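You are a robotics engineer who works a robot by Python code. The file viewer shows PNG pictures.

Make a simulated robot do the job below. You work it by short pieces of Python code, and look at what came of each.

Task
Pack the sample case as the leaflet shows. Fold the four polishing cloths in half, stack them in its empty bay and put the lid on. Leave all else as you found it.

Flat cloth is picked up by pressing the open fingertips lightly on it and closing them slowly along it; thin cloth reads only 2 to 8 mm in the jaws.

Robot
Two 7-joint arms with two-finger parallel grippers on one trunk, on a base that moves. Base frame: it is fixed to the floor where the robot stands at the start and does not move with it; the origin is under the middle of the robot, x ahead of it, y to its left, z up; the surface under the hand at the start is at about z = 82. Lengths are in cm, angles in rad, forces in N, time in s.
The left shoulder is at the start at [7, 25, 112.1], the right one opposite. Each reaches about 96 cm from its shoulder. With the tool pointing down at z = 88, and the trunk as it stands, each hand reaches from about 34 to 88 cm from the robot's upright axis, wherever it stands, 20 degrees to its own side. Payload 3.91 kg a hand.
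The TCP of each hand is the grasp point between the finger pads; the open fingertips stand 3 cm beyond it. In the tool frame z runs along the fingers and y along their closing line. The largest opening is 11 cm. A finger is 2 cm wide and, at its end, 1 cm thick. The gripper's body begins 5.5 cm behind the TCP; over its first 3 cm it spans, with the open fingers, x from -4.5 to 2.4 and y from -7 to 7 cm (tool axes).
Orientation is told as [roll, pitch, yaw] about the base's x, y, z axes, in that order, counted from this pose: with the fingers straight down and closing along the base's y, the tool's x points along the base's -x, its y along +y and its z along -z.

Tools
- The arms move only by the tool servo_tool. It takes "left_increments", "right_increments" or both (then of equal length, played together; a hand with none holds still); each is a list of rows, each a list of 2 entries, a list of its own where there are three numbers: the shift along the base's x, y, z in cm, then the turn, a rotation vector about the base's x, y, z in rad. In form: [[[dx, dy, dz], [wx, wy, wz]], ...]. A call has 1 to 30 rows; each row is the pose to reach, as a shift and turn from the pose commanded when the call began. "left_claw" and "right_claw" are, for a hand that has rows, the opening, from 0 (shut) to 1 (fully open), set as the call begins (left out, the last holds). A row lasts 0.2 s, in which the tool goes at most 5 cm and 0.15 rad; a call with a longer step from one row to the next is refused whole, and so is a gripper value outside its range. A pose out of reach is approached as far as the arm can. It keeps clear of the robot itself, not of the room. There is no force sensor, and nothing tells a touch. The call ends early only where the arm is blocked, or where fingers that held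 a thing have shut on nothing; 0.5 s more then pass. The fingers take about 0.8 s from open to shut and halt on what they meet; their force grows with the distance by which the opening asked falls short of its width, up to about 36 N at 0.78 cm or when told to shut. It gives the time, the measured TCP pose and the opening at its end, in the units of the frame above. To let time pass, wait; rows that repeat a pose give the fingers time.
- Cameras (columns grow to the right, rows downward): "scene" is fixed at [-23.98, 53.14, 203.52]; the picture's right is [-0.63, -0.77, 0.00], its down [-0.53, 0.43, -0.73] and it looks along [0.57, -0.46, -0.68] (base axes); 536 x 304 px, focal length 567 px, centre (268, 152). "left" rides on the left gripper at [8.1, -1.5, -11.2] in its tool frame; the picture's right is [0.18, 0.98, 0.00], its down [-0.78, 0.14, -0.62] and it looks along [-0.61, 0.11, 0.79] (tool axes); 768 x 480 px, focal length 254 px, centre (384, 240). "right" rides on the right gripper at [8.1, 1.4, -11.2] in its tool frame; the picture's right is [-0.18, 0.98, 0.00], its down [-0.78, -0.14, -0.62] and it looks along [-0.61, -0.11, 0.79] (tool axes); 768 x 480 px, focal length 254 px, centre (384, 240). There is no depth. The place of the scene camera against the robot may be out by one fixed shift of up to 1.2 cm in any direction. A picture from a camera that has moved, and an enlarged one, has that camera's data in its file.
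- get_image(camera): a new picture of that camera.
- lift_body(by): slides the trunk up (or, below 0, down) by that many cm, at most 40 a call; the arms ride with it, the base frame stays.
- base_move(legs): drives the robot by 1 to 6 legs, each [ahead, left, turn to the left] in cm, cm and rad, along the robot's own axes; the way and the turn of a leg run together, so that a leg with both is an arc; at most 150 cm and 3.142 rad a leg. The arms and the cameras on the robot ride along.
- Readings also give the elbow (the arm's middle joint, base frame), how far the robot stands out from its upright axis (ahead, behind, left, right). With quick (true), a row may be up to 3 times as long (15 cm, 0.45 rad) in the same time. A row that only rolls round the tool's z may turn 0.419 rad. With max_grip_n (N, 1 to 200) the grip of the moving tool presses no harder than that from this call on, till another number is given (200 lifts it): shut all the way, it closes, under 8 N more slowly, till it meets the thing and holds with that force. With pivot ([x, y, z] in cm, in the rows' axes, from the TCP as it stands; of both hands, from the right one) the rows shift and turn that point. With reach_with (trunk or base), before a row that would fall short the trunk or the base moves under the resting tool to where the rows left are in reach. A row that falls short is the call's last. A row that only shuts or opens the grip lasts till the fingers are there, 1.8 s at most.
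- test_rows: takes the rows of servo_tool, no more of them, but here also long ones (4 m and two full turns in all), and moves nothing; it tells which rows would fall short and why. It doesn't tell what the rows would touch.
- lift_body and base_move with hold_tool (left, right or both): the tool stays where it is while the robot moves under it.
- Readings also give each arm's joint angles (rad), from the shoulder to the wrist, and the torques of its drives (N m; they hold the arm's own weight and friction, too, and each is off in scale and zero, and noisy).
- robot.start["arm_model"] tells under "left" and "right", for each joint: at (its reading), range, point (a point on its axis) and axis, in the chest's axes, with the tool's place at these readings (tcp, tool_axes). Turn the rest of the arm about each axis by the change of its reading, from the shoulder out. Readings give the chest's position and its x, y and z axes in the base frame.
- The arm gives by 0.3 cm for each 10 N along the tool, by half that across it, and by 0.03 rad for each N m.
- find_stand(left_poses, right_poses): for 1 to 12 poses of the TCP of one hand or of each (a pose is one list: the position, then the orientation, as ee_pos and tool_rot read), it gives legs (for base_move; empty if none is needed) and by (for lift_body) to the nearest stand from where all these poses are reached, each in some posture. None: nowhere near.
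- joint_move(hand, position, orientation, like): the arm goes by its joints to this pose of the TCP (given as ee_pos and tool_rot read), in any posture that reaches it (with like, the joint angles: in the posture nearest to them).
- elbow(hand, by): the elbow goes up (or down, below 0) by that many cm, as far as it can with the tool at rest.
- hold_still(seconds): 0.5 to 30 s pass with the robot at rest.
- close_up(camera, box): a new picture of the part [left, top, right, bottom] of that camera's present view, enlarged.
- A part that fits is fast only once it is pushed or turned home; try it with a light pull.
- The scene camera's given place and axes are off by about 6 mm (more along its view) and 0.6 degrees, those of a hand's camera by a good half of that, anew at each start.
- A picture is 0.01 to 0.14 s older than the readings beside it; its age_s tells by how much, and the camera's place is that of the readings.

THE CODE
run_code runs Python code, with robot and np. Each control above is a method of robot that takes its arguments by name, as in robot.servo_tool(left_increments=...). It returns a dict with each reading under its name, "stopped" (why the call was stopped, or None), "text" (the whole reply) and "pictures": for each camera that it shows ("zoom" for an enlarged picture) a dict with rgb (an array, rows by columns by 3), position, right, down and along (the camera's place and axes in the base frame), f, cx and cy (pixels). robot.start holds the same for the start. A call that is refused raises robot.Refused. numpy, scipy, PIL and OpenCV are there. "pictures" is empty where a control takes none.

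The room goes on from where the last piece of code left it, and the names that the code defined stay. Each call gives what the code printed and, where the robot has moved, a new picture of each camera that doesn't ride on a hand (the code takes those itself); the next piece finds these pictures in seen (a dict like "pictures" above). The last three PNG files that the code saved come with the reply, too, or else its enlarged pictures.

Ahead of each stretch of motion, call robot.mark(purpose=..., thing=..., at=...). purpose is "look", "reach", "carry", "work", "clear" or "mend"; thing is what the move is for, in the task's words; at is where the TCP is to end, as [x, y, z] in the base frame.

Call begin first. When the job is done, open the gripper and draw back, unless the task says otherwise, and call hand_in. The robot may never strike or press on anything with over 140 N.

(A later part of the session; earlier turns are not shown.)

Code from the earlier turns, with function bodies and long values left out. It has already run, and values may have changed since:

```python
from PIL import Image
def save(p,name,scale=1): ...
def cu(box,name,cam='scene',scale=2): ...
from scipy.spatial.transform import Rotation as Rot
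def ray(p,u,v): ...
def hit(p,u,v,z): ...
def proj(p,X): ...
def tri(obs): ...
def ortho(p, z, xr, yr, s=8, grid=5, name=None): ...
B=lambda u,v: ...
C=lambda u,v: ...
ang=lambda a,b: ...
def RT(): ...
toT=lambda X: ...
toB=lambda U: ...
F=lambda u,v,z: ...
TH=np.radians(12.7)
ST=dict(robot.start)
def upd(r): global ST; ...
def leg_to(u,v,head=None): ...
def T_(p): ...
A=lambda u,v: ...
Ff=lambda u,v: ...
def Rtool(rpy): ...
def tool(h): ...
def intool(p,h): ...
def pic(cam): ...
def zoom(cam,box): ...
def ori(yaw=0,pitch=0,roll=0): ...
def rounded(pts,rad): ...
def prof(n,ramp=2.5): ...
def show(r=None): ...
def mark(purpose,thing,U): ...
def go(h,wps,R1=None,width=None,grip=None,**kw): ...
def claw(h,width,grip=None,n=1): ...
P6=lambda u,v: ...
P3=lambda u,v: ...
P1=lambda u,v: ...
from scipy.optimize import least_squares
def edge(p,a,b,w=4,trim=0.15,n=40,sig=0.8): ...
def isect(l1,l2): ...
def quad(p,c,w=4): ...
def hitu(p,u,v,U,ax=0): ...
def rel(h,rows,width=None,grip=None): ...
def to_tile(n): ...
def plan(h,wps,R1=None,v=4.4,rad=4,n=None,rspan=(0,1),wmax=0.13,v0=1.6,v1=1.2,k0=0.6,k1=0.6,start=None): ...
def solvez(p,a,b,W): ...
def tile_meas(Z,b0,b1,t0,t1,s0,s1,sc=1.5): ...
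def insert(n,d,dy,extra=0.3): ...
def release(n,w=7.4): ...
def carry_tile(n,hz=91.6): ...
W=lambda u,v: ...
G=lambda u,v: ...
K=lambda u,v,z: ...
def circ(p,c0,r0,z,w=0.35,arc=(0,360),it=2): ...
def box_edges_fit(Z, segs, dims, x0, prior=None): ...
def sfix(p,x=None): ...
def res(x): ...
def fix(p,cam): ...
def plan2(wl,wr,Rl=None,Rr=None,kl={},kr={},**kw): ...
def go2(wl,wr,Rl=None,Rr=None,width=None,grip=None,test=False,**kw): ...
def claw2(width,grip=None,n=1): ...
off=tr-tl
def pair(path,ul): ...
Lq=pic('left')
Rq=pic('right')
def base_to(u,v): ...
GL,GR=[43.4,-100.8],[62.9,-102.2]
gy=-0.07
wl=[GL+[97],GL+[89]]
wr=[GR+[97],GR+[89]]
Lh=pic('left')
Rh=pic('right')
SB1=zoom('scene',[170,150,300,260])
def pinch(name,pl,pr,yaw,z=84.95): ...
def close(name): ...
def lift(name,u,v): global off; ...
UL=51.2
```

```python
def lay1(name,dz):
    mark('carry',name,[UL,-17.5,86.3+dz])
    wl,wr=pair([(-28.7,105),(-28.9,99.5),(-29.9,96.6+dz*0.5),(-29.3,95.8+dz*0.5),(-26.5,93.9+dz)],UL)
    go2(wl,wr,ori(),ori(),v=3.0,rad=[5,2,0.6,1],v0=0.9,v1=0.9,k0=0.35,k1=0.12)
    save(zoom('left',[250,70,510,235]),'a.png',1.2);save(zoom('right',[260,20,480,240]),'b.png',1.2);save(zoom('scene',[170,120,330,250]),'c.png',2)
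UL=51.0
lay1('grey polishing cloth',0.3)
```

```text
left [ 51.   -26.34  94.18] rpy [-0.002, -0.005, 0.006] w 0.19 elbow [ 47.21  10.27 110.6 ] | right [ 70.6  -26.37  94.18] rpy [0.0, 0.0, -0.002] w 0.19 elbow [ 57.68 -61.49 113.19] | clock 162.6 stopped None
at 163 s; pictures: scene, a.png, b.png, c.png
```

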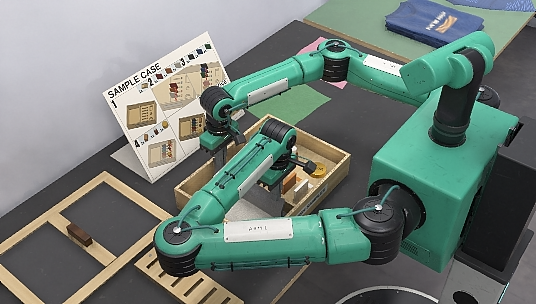

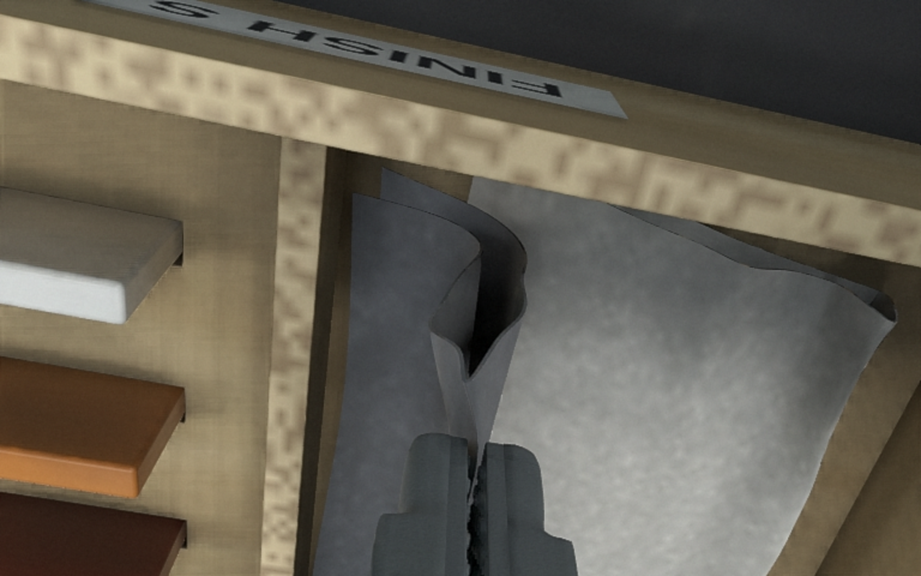

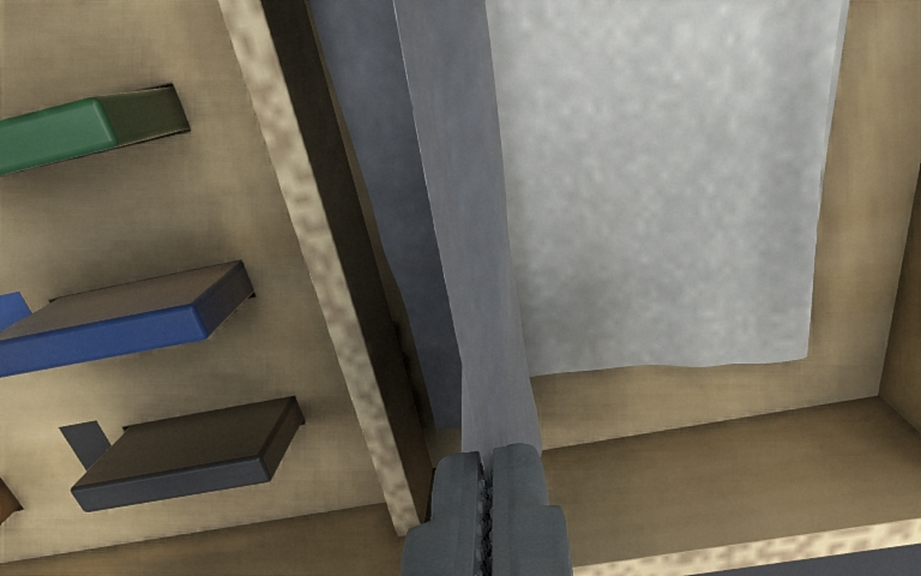

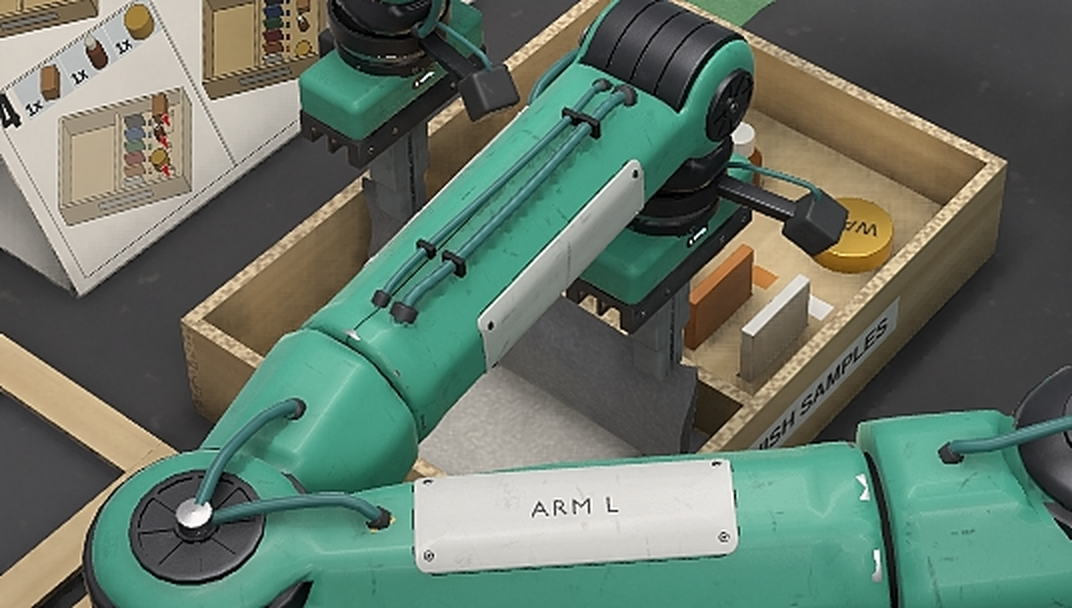

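```python
def lay2(name,dz,u,ve=-17.5):
    mark('carry',name,[u,ve,86.3+dz])
    wl,wr=pair([(-21.5,90.3+dz),(ve-0.9,87.2+dz),(ve,86.3+dz)],u)
    go2(wl,wr,ori(),ori(),v=1.6,rad=[2,1],v0=1.0,v1=0.6)
    mark('clear',name,[u,-23,99]);claw2(2.6)
    save(zoom('left',[200,70,520,270]),'a.png',1.2);save(zoom('right',[180,0,520,240]),'b.png',1.2)
def rise(u,ve=-17.6,to=-23):
    global Lq,Rq
    wl,wr=pair([(ve,94),(to,99)],u)
    go2(wl,wr,ori(),ori(),v=3.2,rad=3,v0=1.2)
    Lq=pic('left');Rq=pic('right')
    A_=ortho(Lq,83.3,(42,80),(-36,-8),s=20,grid=5);B_=ortho(Rq,83.3,(42,80),(-36,-8),s=20,grid=5)
    I=Image.new('RGB',(A_.width*2,A_.height));I.paste(A_,(0,0));I.paste(B_,(A_.width,0));I.save('a.png');save(zoom('left',[240,60,560,270]),'c.png',1.2)
lay2('grey polishing cloth',0.5,50.7)
```

```text
left [ 50.79 -17.58  86.8 ] rpy [0.002, -0.002, 0.0] w 0.19 elbow [ 38.43  17.17 107.59] | right [ 70.37 -17.49  86.81] rpy [0.0, 0.003, -0.002] w 0.19 elbow [ 54.85 -51.42 109.1 ] | clock 164.7 stopped None
left [ 50.71 -17.83  86.8 ] rpy [0.005, 0.007, -0.005] w 2.58 elbow [ 38.77  16.99 107.59] | right [ 70.49 -17.8   86.88] rpy [0.0, 0.005, -0.002] w 2.58 elbow [ 55.   -51.65 109.1 ] | clock 166.3 stopped None
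at 166 s; pictures: scene, a.png, b.png
```

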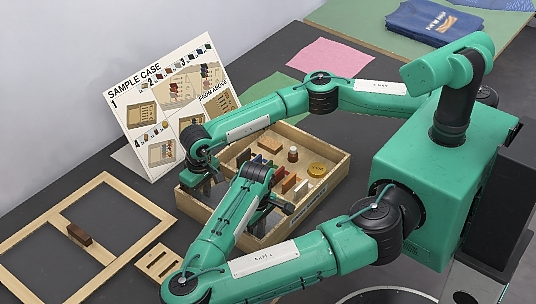

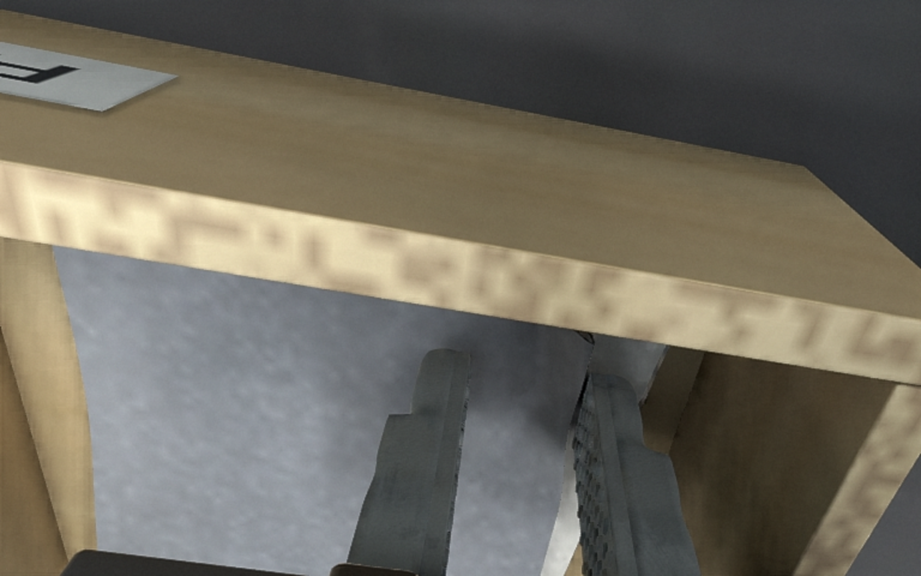

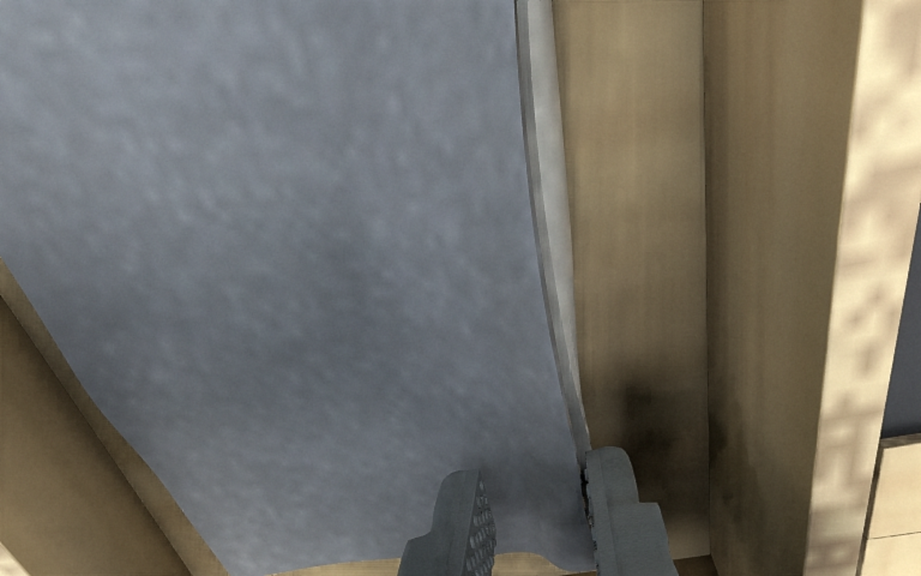

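```python
rise(50.7,-17.8)
PL,PR=[73.2,-101.4],[92.9,-101.3]
mark('reach','pink polishing cloth',PL+[85])
base_to(17.3,-79)
wl=[PL+[97],PL+[89]];wr=[PR+[97],PR+[89]]
go2(wl+[PL+[85]],wr+[PR+[85]],ori(),ori(),test=True,rad=7)
SB2=zoom('scene',[170,150,300,260]);save(SB2,'b.png',2)
```

```text
left [ 50.68 -22.9   98.98] rpy [0.0, 0.0, -0.004] w 2.58 elbow [ 44.28  13.2  113.21] | right [ 70.31 -22.98  98.97] rpy [0.003, -0.004, 0.0] w 2.58 elbow [ 56.89 -57.81 115.69] | clock 168.0 stopped None
left [ 57.02 -60.14  98.97] rpy [-0.002, 0.0, -0.02] w 2.58 elbow [ 51.19 -23.95 113.19] | right [ 76.64 -60.47  98.98] rpy [-0.002, -0.003, -0.014] w 2.58 elbow [ 62.65 -94.99 115.79] | clock 170.7 stopped None
base [ 16.87 -78.48   0.  ] -0.009656815003279834
every row is in reach
at 171 s; pictures: scene, a.png, c.png, b.png
```

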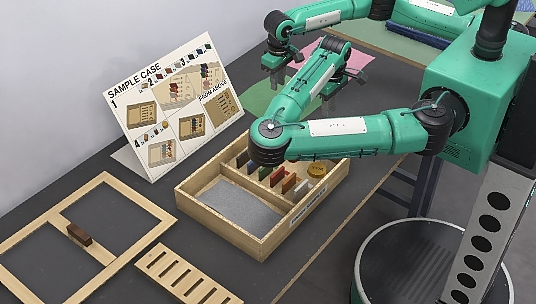

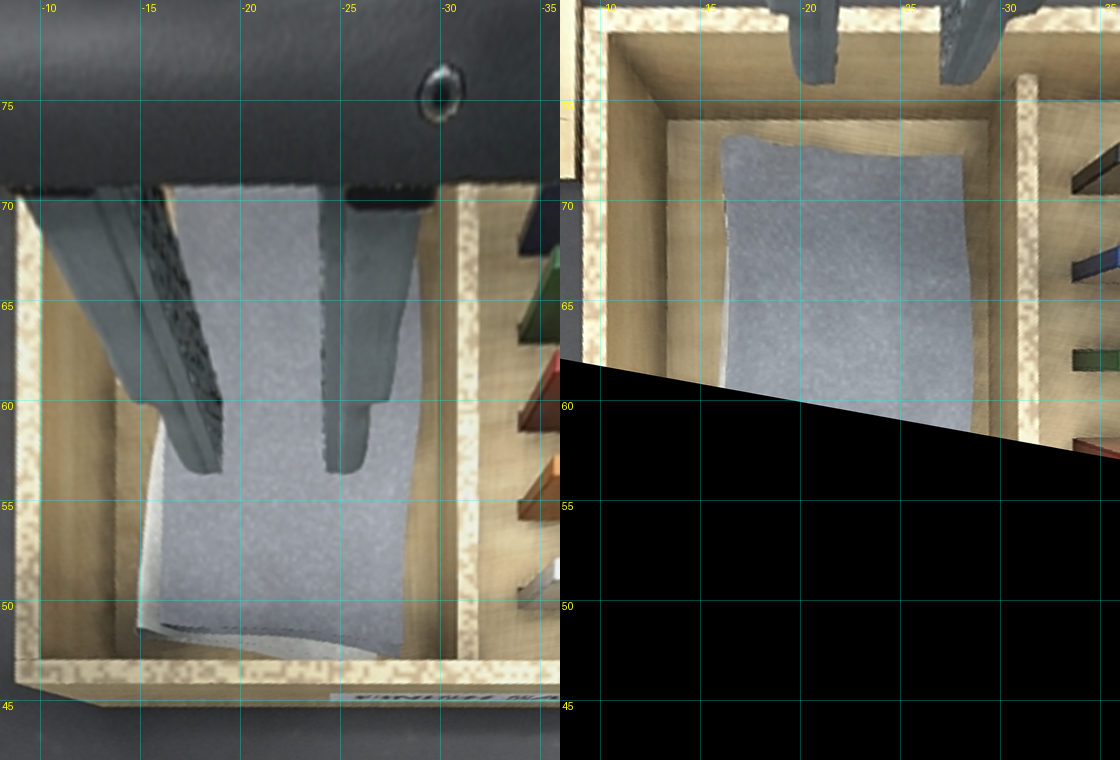

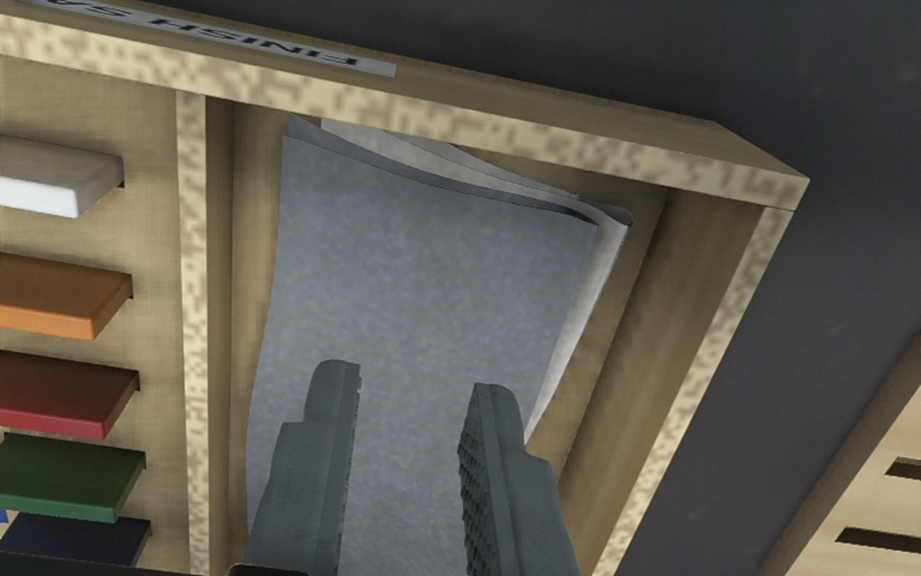

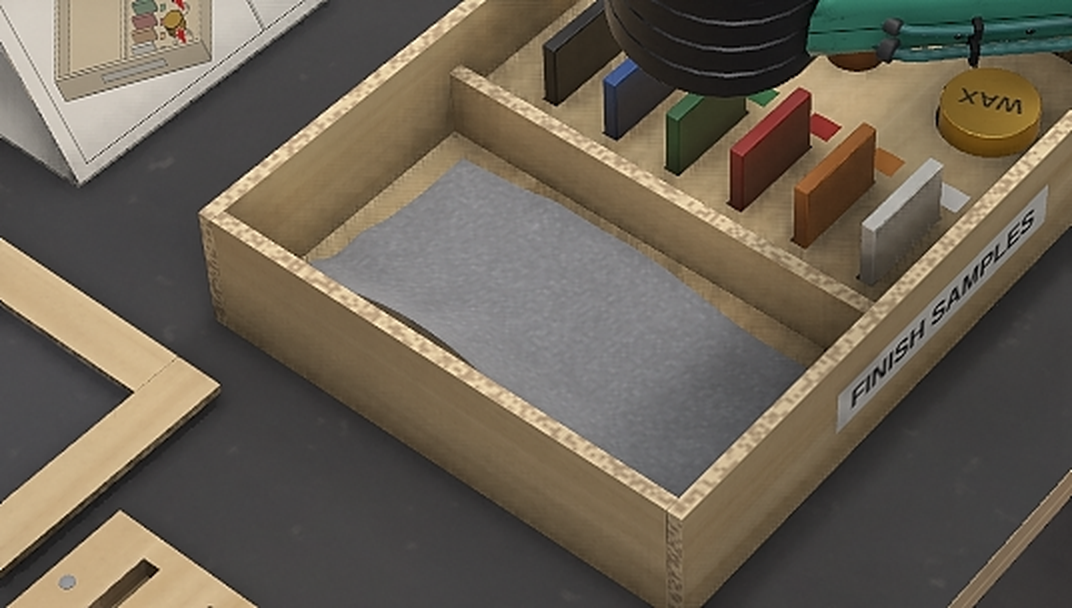

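```python
go2(wl,wr,ori(),ori(),width=4.2,rad=7)
Lh=pic('left');Rh=pic('right')
ortho(Lh,82.2,(64,102),(-119,-84),s=20,grid=5,name='a.png');ortho(Rh,82.2,(64,102),(-119,-84),s=20,grid=5,name='b.png')
```

```text
left [  73.26 -101.25   88.91] rpy [0.004, 0.002, 0.001] w 4.2 elbow [ 62.3  -65.61 109.51] | right [  92.95 -101.21   89.  ] rpy [0.004, -0.002, -0.004] w 4.2 elbow [  60.36 -119.68  110.09] | clock 174.5 stopped None
at 175 s; pictures: scene, a.png, b.png
```

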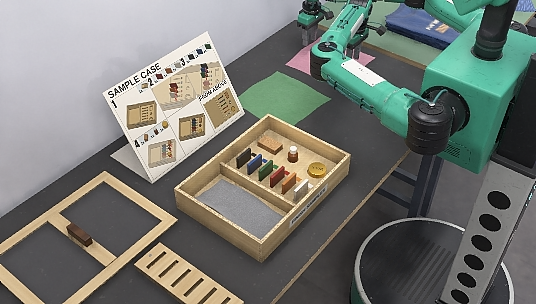

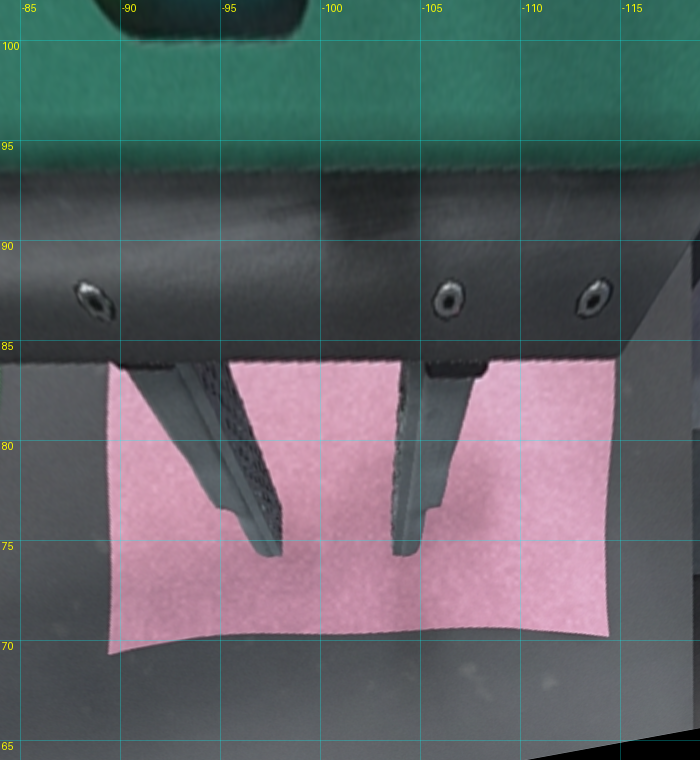

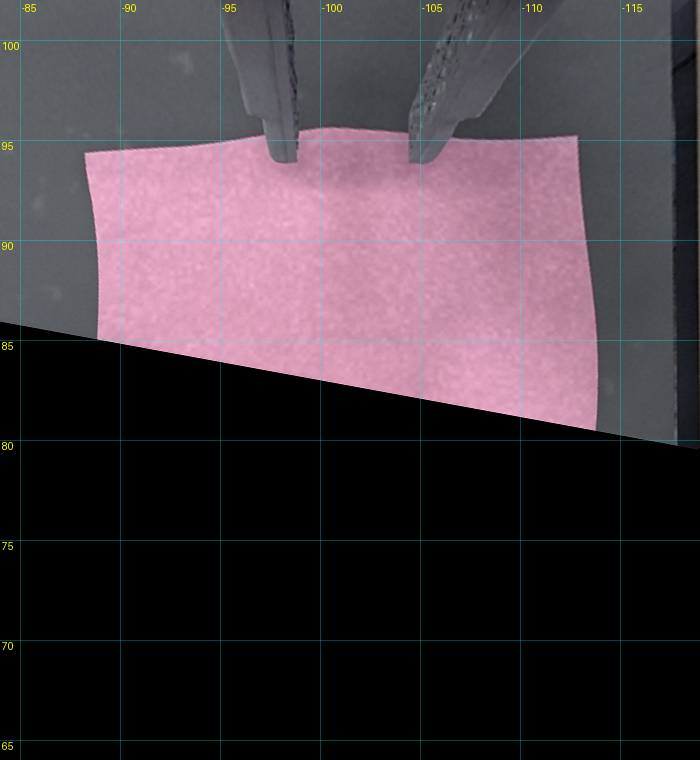

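```python
pinch('pink polishing cloth',[73.15,-101.88],[92.75,-100.8],0.025)
if min(tool('left')[0][2],tool('right')[0][2])>85.02: close('pink polishing cloth')
```

```text
left [  73.09 -101.98   85.14] rpy [-0.002, 0.0, 0.026] w 4.2 elbow [ 61.9  -66.42 107.38] | right [  92.72 -100.81   84.98] rpy [-0.005, 0.002, 0.027] w 4.2 elbow [  60.46 -119.2   108.31] | clock 175.7 stopped None
give 0.18999999999999773 0.030000000000001137
at 176 s; pictures: scene
```

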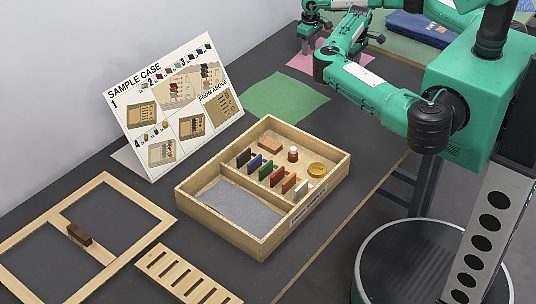

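```python
z0=tool('right')[0][2]
mark('reach','pink polishing cloth',tool('right')[0]+[0,0,-0.15])
rel('right',[[0,0,-0.17]])
print(z0-tool('right')[0][2])
if z0-tool('right')[0][2]<0.1: close('pink polishing cloth')
```

```text
left [  73.09 -101.97   85.14] rpy [-0.002, 0.0, 0.026] w 4.2 elbow [ 61.9  -66.42 107.38] | right [  92.74 -100.84   84.91] rpy [-0.005, 0.002, 0.027] w 4.2 elbow [  60.49 -119.11  108.2 ] | clock 176.1 stopped None
0.07000000000000739
left [  73.12 -101.95   85.14] rpy [-0.002, 0.0, 0.024] w 0.19 elbow [ 61.86 -66.55 107.3 ] | right [  92.71 -100.8    84.89] rpy [0.002, 0.002, 0.029] w 0.0 elbow [  60.5  -119.09  108.08] | clock 179.5 stopped None
at 180 s; pictures: scene, a.png, b.png
```

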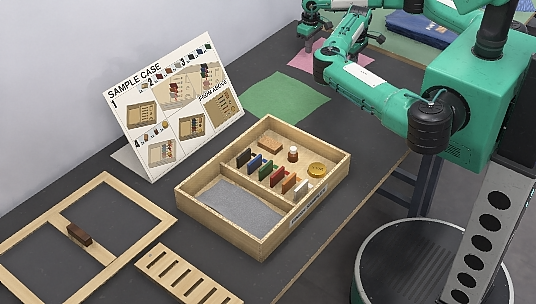

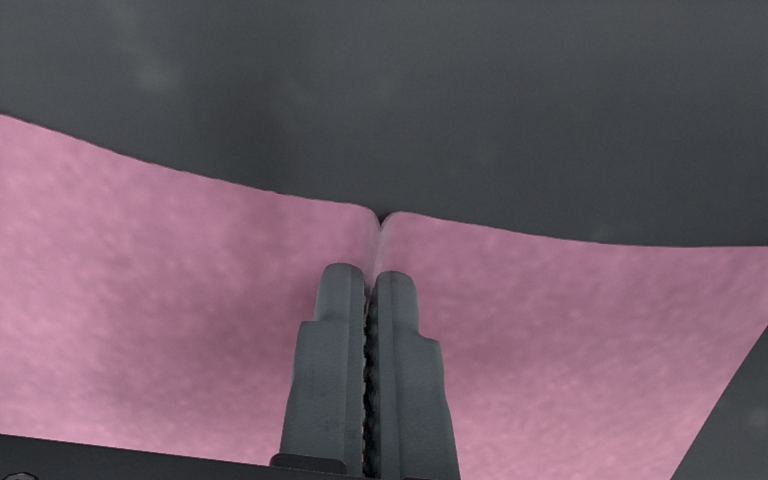

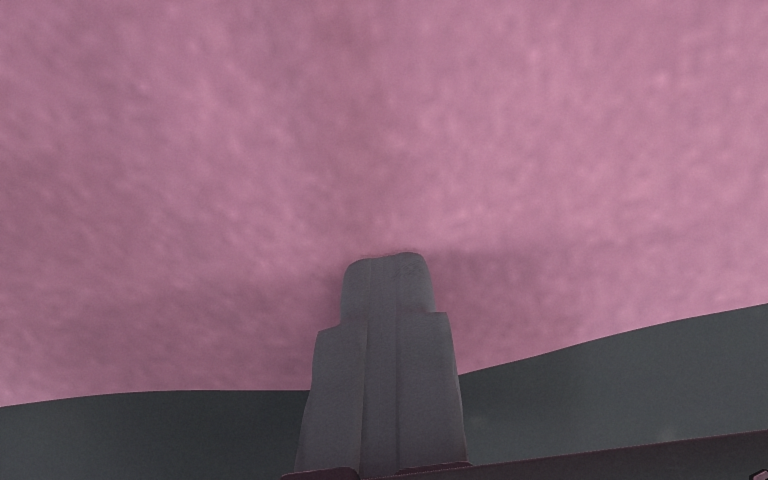

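```python
Rm_=pic('right');save(Rm_,'a.png');ortho(Rm_,82.2,(80,102),(-119,-84),s=20,grid=5,name='b.png');save(Rh,'c.png');print(ST['right_joint torques'])
```

```text
[26.71, 1.16, 7.02, -0.17, -0.29, -0.05, 0.05]
at 180 s; pictures: a.png, b.png, c.png
```

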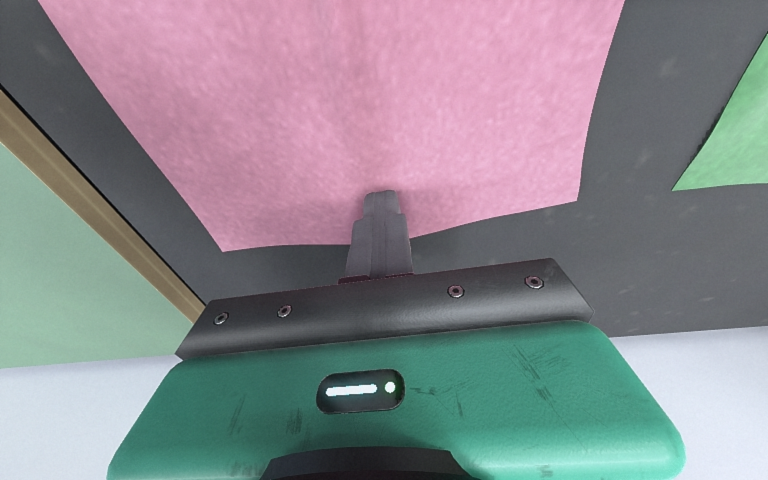

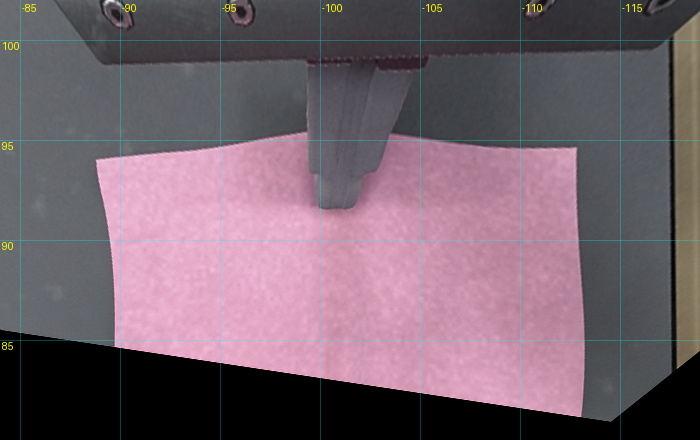

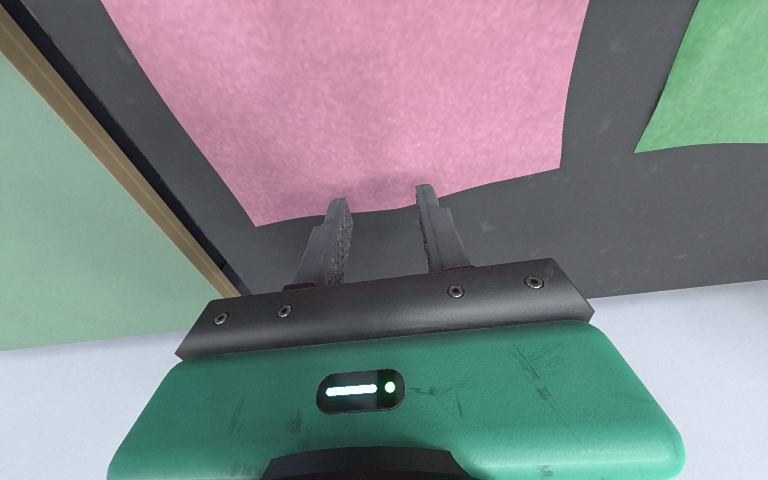

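```python
def corner(p,c,a,b,w=3):
    c,a,b=map(lambda x:np.array(x,float),(c,a,b));return isect(edge(p,c,a,w=w,trim=0.1),edge(p,c,b,w=w,trim=0.1))
g1=corner(Rh,(634,153),(650,120),(665,149));g2=corner(Rm_,(672,191),(692,161),(705,187));print(g1,g2,tri([(Rh,*g1),(Rm_,*g2)]))
mark('mend','pink polishing cloth',[92.75,-100.8,84.7])
rel('right',[[0,0,0.9]])
claw('right',4.2)
rel('right',[[0.03,0,-0.6],[0.03,0,-1.15]])
print(ST['right_joint torques']);save(zoom('right',[230,90,530,280]),'b.png',1.0)
```

```text
[633.22 153.24] [671.39 191.02] (array([ 94.25, -83.17,  82.08]), [0.01, 0.01])
left [  73.12 -101.94   85.13] rpy [-0.002, 0.002, 0.024] w 0.21 elbow [ 61.91 -66.43 107.3 ] | right [  92.74 -100.83   85.69] rpy [0.0, 0.002, 0.029] w 0.0 elbow [  60.42 -119.29  108.59] | clock 180.4 stopped None
left [  73.12 -101.94   85.14] rpy [-0.002, 0.002, 0.024] w 0.21 elbow [ 61.93 -66.35 107.3 ] | right [  92.69 -100.78   85.66] rpy [-0.003, -0.002, 0.03] w 4.2 elbow [  60.42 -119.29  108.59] | clock 181.2 stopped None
left [  73.09 -101.92   85.14] rpy [-0.002, 0.0, 0.024] w 0.21 elbow [ 61.92 -66.44 107.29] | right [  92.76 -100.82   84.89] rpy [0.0, -0.004, 0.029] w 4.2 elbow [  60.47 -119.2   108.1 ] | clock 182.1 stopped None
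[24.47, 0.35, 6.45, -0.19, 0.01, -0.11, 0.02]
at 182 s; pictures: scene, b.png
```

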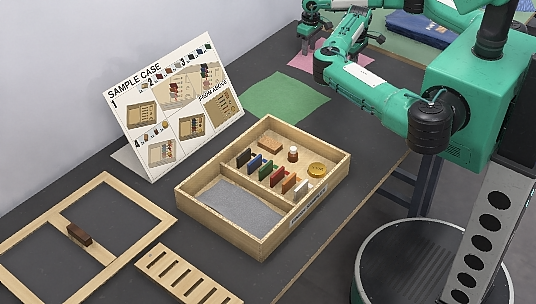

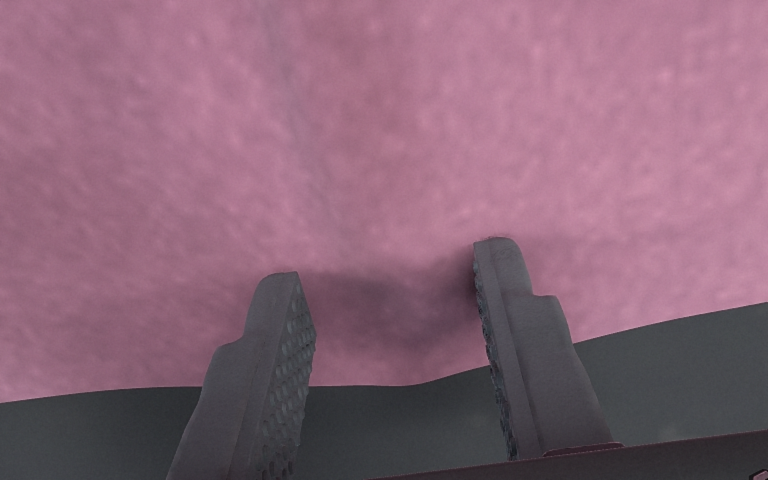

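```python
mark('work','pink polishing cloth',tool('right')[0])
claw('right',0,grip=7.5)
save(zoom('right',[230,90,530,280]),'b.png',1.0);Rm_=pic('right');ortho(Rm_,82.05,(80,102),(-119,-84),s=20,grid=5,name='a.png')
```

```text
left [  73.1  -101.93   85.14] rpy [-0.0, 0.002, 0.024] w 0.21 elbow [ 61.92 -66.44 107.29] | right [  92.79 -100.8    84.88] rpy [-0.002, -0.004, 0.029] w 0.21 elbow [  60.47 -119.2   108.1 ] | clock 185.0 stopped None
at 185 s; pictures: scene, b.png, a.png
```

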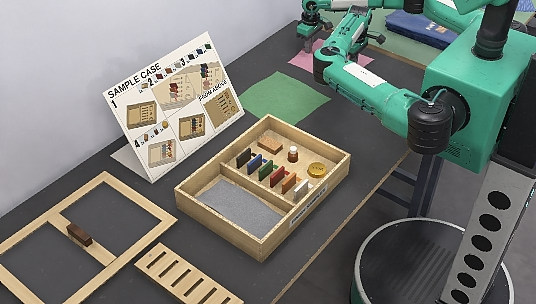

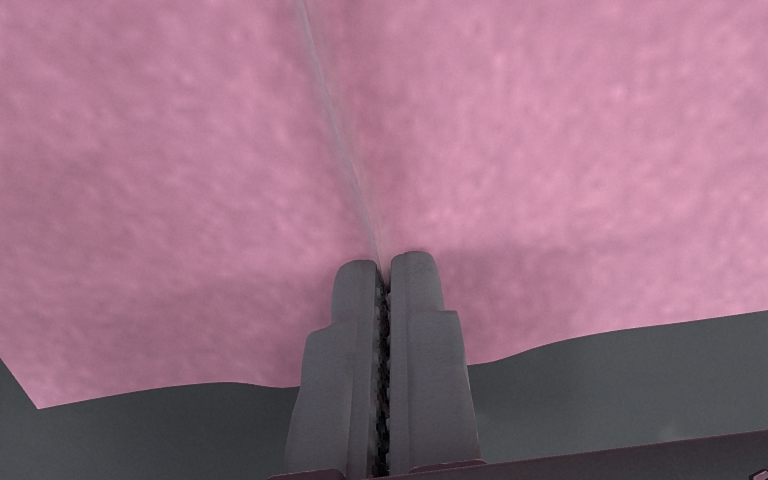

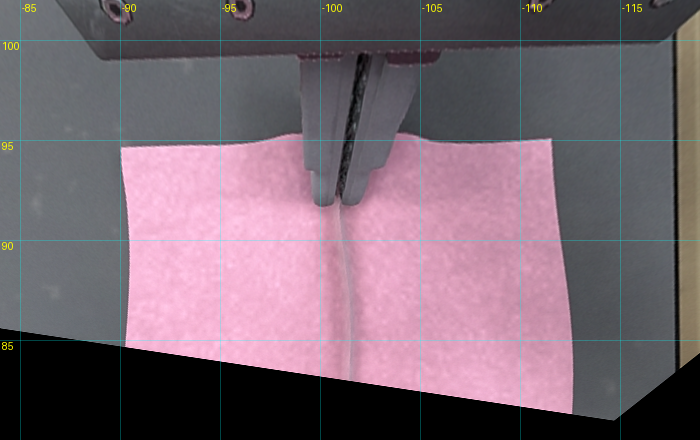

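```python
def lift(name,u,v,gl=0.2,gr=0.2,sep=None):
    global off
    tl,_=tool('left');tr,_=tool('right');off=np.array([sep or np.linalg.norm((tr-tl)[:2]),0,0])
    mark('work',name,[u,v,105.2])
    go2([[tl[0],tl[1],102+gl],[u,v,105.1+gl]],[[tr[0],tr[1],102+gr],[u+off[0],v+0.4,105.1+gr]],ori(),ori(),grip=20,v=3.4,v0=0.8,v1=0.8,k0=0.4,k1=0.35,rad=6,rspan=(0.3,1))
lift('pink polishing cloth',51,-83,0.19,0.36,19.6)
save(zoom('left',[320,95,440,215]),'b.png',1.0)
assert ST['stopped'] is None and min(ST['left_gripper_width'],ST['right_gripper_width'])>0.1
mark('carry','pink polishing cloth',[UL,-17.5,87.2])
base_to(17.3,-44.0)
save(zoom('left',[320,95,440,215]),'a.png',1.0);save(pic('right'),'c.png')
off=np.array([19.6,0.3,0]);UL=50.8
wl,wr=pair([(-28.7,105),(-29.5,96.6),(-21.5,91),(-17.4,87.2)],UL);go2(wl,wr,ori(),ori(),test=True)
```

```text
left [ 50.92 -83.05 105.24] rpy [-0.003, -0.002, 0.0] w 0.19 elbow [ 63.63 -48.87 117.81] | right [ 70.54 -82.58 105.07] rpy [0.0, 0.009, 0.003] w 0.19 elbow [  60.55 -117.91  118.6 ] | clock 189.6 stopped None
left [ 51.38 -47.97 105.16] rpy [-0.005, -0.002, 0.008] w 0.19 elbow [ 63.65 -13.72 117.8 ] | right [ 70.96 -47.37 105.08] rpy [0.0, 0.009, 0.013] w 0.19 elbow [ 61.29 -82.82 118.61] | clock 192.7 stopped None
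base [ 17.58 -43.88   0.  ] -0.0016568150032798268
left hand would fall short: row 8, 9, 10, 11 (row 8: joint 4 at its end (1 is at the shoulder); short by 3.3 cm and 0.0 rad; the last pose is in reach with the trunk moved by 5.0 cm; with reach_with the robot looks for a place from which the rows are in reach)
at 194 s; pictures: scene, b.png, a.png, c.png
```

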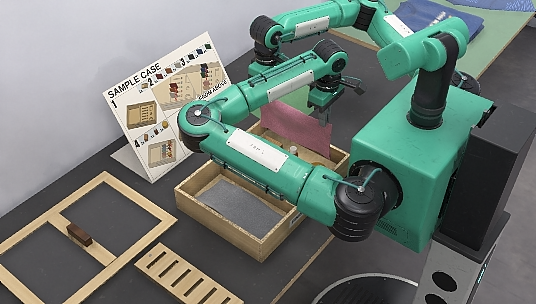

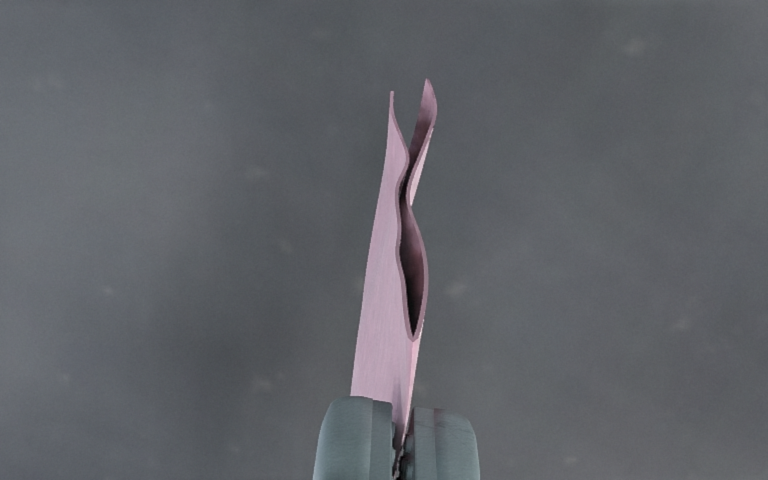

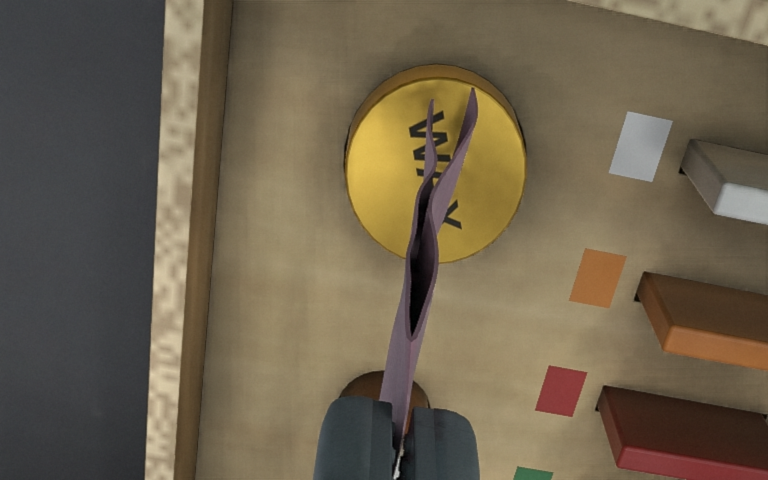

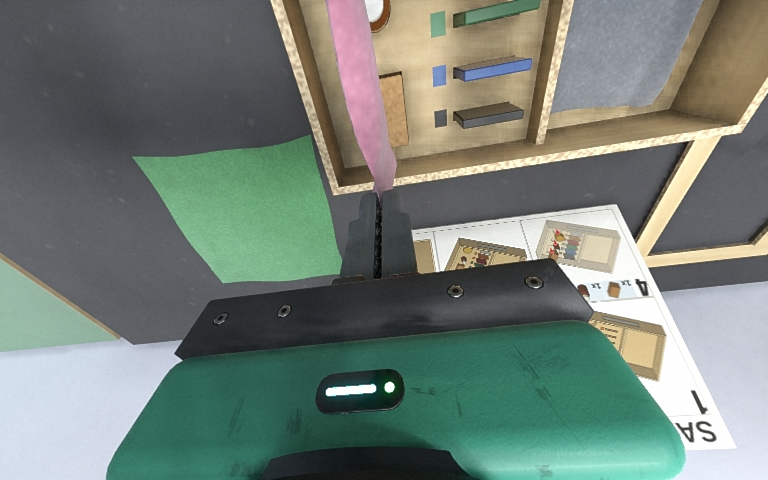

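```python
def pose(u,v,z,yaw=0): return [float(a) for a in toB([u,v,z])]+[0,0,float(TH+yaw)]
LP=[pose(50.8,-29,105),pose(50.8,-29.5,96.5),pose(50.8,-25,93),pose(50.8,-21,90.5),pose(50.8,-17.4,87),pose(50.8,-17.6,95),pose(50.8,-21,99)]
RP=[pose(70.4,-29,105),pose(70.4,-29.2,96.5),pose(70.4,-17.1,87),pose(70.4,-17.3,95),pose(70.4,-21,99)]
r=robot.find_stand(left_poses=LP,right_poses=RP);print(r['text'])
r=robot.find_stand(left_poses=LP+[pose(73.3,-69.8,84.9),pose(73.3,-69.8,100),pose(84.4,11.5,87),pose(84.4,11.5,99)],right_poses=RP+[pose(92.7,-70.8,84.7),pose(92.7,-70.8,100)]);print(r['text'])
```

```text
legs: [[0.0, 15.0, 0.0]]
by: 0.0
legs: None
by: None
at 195 s; pictures: scene
```

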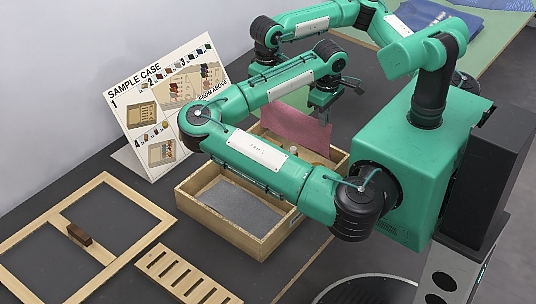

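```python
AM=robot.start['arm_model']
def fk(h,q):
    m=AM[h];Rm=np.eye(3);p=np.zeros(3)
    for i in range(7):
        Ri=Rot.from_rotvec(np.array(m['axis'][i])*(q[i]-m['at'][i])).as_matrix();c=np.array(m['point'][i]);p=p+Rm@(c-Ri@c);Rm=Rm@Ri
    return Rm@np.array(m['tcp'])+p,Rm@np.array(m['tool_axes']).T
def ik(h,P,Rm,q0,marg=0.04):
    lo,hi=np.array(AM[h]['range']).T;lo=lo+marg;hi=hi-marg;q0=np.clip(q0,lo+1e-3,hi-1e-3)
    def f(q):
        p,Rq=fk(h,q);return np.r_[p-P,30*Rot.from_matrix(Rq@Rm.T).as_rotvec(),0.05*(q-q0)]
    s=least_squares(f,q0,bounds=(lo,hi),max_nfev=60);return s.x,np.linalg.norm(s.fun[:6])
def chk(ub,vb,hd=0,zc=112.1):
    Rb=Rot.from_euler('z',hd).as_matrix();c=np.array([ub+0.3,vb,zc]);out=[]
    for h,ps in(('left',[(50.8,-22,93),(50.8,-17.5,93),(73.3,-69.8,85),(84.4,11.5,88)]),('right',[(70.4,-17.1,87),(92.7,-70.8,84.7)])):
        for p in ps:
            q,e=ik(h,(np.array(p)-c)@Rb,Rb.T@ori(),np.array(ST[h+'_joint angles']));out.append(round(e,1))
            if p[0]==73.3: out.append('J1,2,4 '+str(q[[0,1,3]].round(2)))
    return out
print(ST['left_joint angles'],ST['chest position'])
for ub,vb,hd in[(17.6,-43.9,0),(14,-44,0),(13,-44,0),(12,-44,0),(13,-46,0),(13,-44,0.08),(14,-46,0.15),(12,-43,-0.08),(9,-41.4,0)]:print(ub,vb,hd,chk(ub,vb,hd))
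```

```text
[1.707, 0.173, -1.314, 2.119, 1.827, -1.733, 1.991] [27.04, -38.78, 111.82]
17.6 -43.9 0 [np.float64(2.3), np.float64(2.4), np.float64(0.2), 'J1,2,4 [ 1.4  -0.36  0.91]', np.float64(0.0), np.float64(0.0), np.float64(0.0)]
14 -44 0 [np.float64(0.0), np.float64(0.0), np.float64(1.2), 'J1,2,4 [ 1.41 -0.36  0.83]', np.float64(0.0), np.float64(0.9), np.float64(0.0)]
13 -44 0 [np.float64(0.0), np.float64(0.0), np.float64(1.6), 'J1,2,4 [ 1.41 -0.36  0.8 ]', np.float64(0.0), np.float64(1.2), np.float64(0.0)]
12 -44 0 [np.float64(0.0), np.float64(0.0), np.float64(2.0), 'J1,2,4 [ 1.42 -0.36  0.78]', np.float64(0.0), np.float64(1.5), np.float64(0.0)]
13 -46 0 [np.float64(0.0), np.float64(0.0), np.float64(0.1), 'J1,2,4 [ 1.42 -0.36  0.78]', np.float64(0.0), np.float64(2.8), np.float64(0.0)]
13 -44 0.08 [np.float64(0.0), np.float64(0.0), np.float64(4.5), 'J1,2,4 [ 1.41 -0.36  0.9 ]', np.float64(0.0), np.float64(0.0), np.float64(0.0)]
14 -46 0.15 [np.float64(0.0), np.float64(0.0), np.float64(5.2), 'J1,2,4 [ 1.4  -0.36  0.98]', np.float64(0.0), np.float64(0.0), np.float64(0.0)]
12 -43 -0.08 [np.float64(0.0), np.float64(0.0), np.float64(0.0), 'J1,2,4 [ 1.45 -0.36  0.69]', np.float64(0.0), np.float64(3.7), np.float64(0.0)]
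9 -41.4 0 [np.float64(0.0), np.float64(0.0), np.float64(5.1), 'J1,2,4 [ 1.42 -0.36  0.75]', np.float64(0.0), np.float64(0.6), np.float64(1.1)]
at 195 s; pictures: none, as the robot has not moved
```

```python
mark('carry','pink polishing cloth',[UL,-17.5,87.2])
base_to(14.2,-45.2)
for roll in(0,0.06,0.12):
    wl,wr=pair([(-28.7,105),(-29.5,96.6),(-21.5,91),(-17.4,87.2),(-17.6,95),(-23,99)],UL);go2(wl,wr,ori(),ori(0,0,roll),test=True,rspan=(0.4,0.7),rad=0.5)
go2([[60,-60,100],[73.3,-69.8,97],[73.3,-69.8,84.8]],[[80,-62,100],[92.7,-70.8,97],[92.7,-70.8,84.6]],ori(),ori(),test=True)
```

```text
left [ 48.02 -49.21 105.13] rpy [-0.003, -0.002, 0.012] w 0.19 elbow [ 60.2 -14.9 117.7] | right [ 67.59 -48.58 105.  ] rpy [0.0, 0.009, 0.015] w 0.19 elbow [ 57.95 -84.   118.61] | clock 196.4 stopped None
base [ 14.34 -44.95   0.  ] -0.0006568150032798259
right hand would fall short: row 11, 12 (row 11: joint 2 at its end (1 is at the shoulder); short by 0.6 cm and 0.0 rad; another posture of the arm reaches the last pose; with reach_with the robot looks for a place from which the rows are in reach)
every row is in reach
every row is in reach
every row is in reach
at 197 s; pictures: scene
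```

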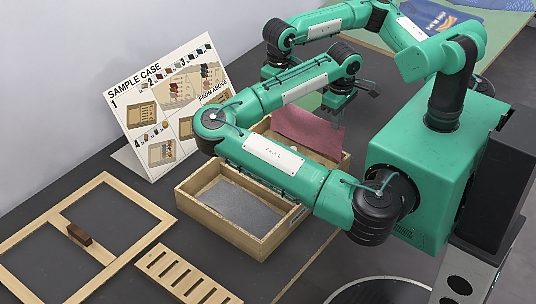

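```python
def lay1(name,dz):
    mark('carry',name,[UL,-17.5,86.3+dz])
    wl,wr=pair([(-28.9,105),(-29.1,99.5),(-30.2,96.7+dz*0.5),(-29.5,95.9+dz*0.5),(-26.5,93.9+dz)],UL)
    go2(wl,wr,ori(),ori(),v=3.0,rad=[5,2,0.6,1],v0=0.9,v1=0.9,k0=0.35,k1=0.12)
    save(zoom('left',[250,70,510,235]),'a.png',1.2);save(zoom('right',[260,20,480,240]),'b.png',1.2);save(zoom('scene',[170,120,330,250]),'c.png',2)
off=np.array([19.6,0.3,0]);UL=50.8
lay1('pink polishing cloth',0.6)
```

```text
left [ 50.75 -26.48  94.46] rpy [-0.002, -0.002, 0.003] w 0.19 elbow [ 47.18  10.08 109.7 ] | right [ 70.31 -26.19  94.59] rpy [0.002, -0.002, -0.001] w 0.19 elbow [ 60.19 -62.17 113.91] | clock 201.8 stopped None
at 202 s; pictures: scene, a.png, b.png, c.png
```

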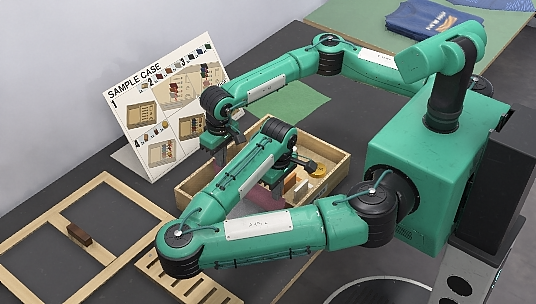

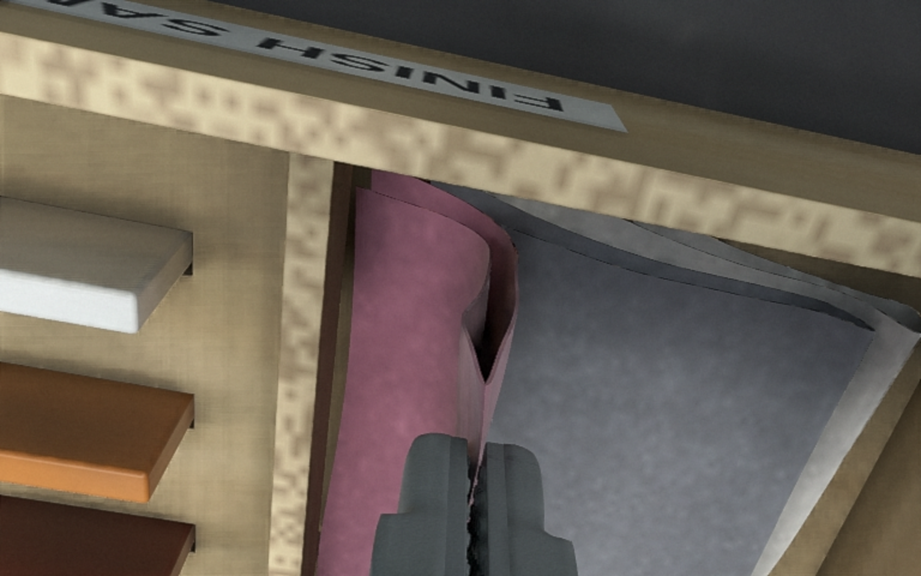

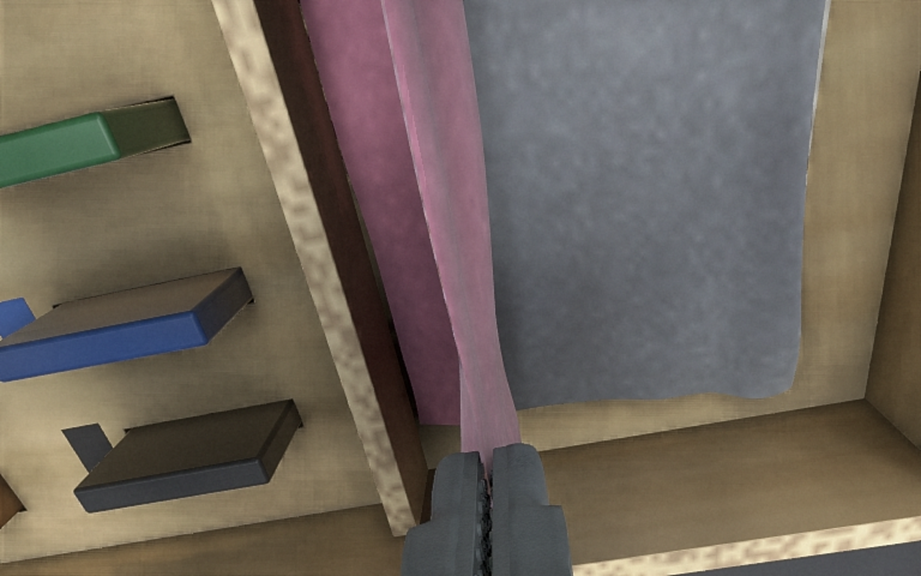

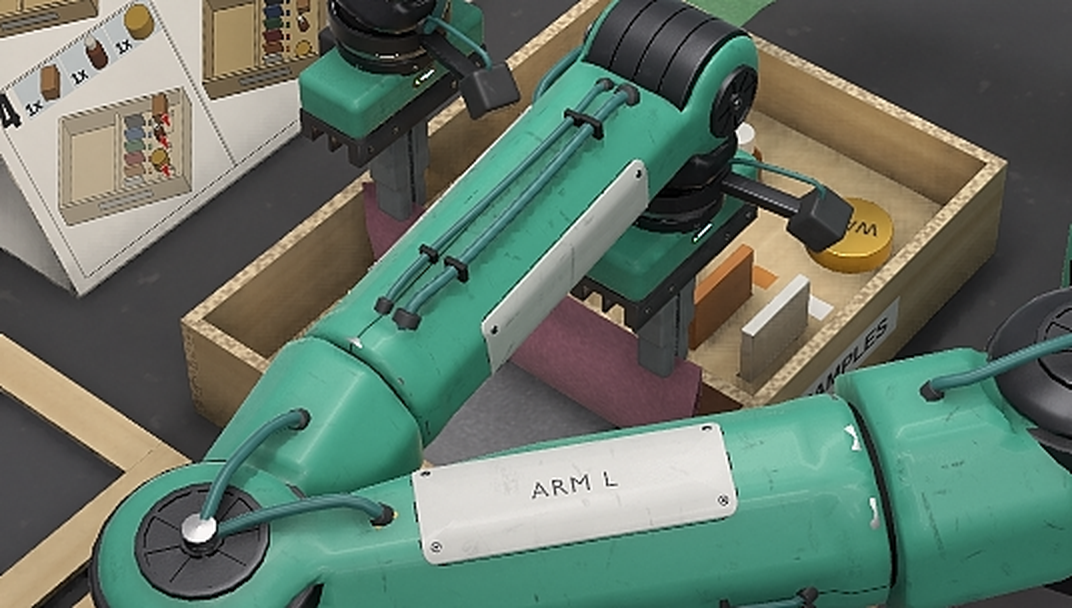

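```python
def lay2(name,dz,u,ve=-17.5,roll=0.07):
    mark('carry',name,[u,ve,86.3+dz])
    wl,wr=pair([(-21.5,90.3+dz),(ve-0.9,87.2+dz),(ve,86.3+dz)],u)
    go2(wl,wr,ori(),ori(0,0,roll),v=1.6,rad=[2,1],v0=1.0,v1=0.6)
    mark('clear',name,[u,-23,99]);claw2(2.6)
    save(zoom('left',[200,70,520,270]),'a.png',1.2);save(zoom('right',[180,0,520,240]),'b.png',1.2)
lay2('pink polishing cloth',0.9,50.7,-17.5)
```

```text
left [ 50.72 -17.46  87.21] rpy [0.0, 0.002, -0.006] w 0.19 elbow [ 36.57  16.68 108.1 ] | right [ 70.26 -17.19  87.16] rpy [0.068, 0.004, 0.0] w 0.19 elbow [ 57.44 -53.53 109.09] | clock 204.1 stopped None
left [ 50.63 -17.51  87.2 ] rpy [0.0, 0.004, -0.006] w 2.58 elbow [ 36.56  16.67 108.  ] | right [ 70.4  -17.23  87.16] rpy [0.068, 0.004, 0.0] w 2.58 elbow [ 57.37 -53.43 109.09] | clock 204.7 stopped None
at 205 s; pictures: scene, a.png, b.png
```

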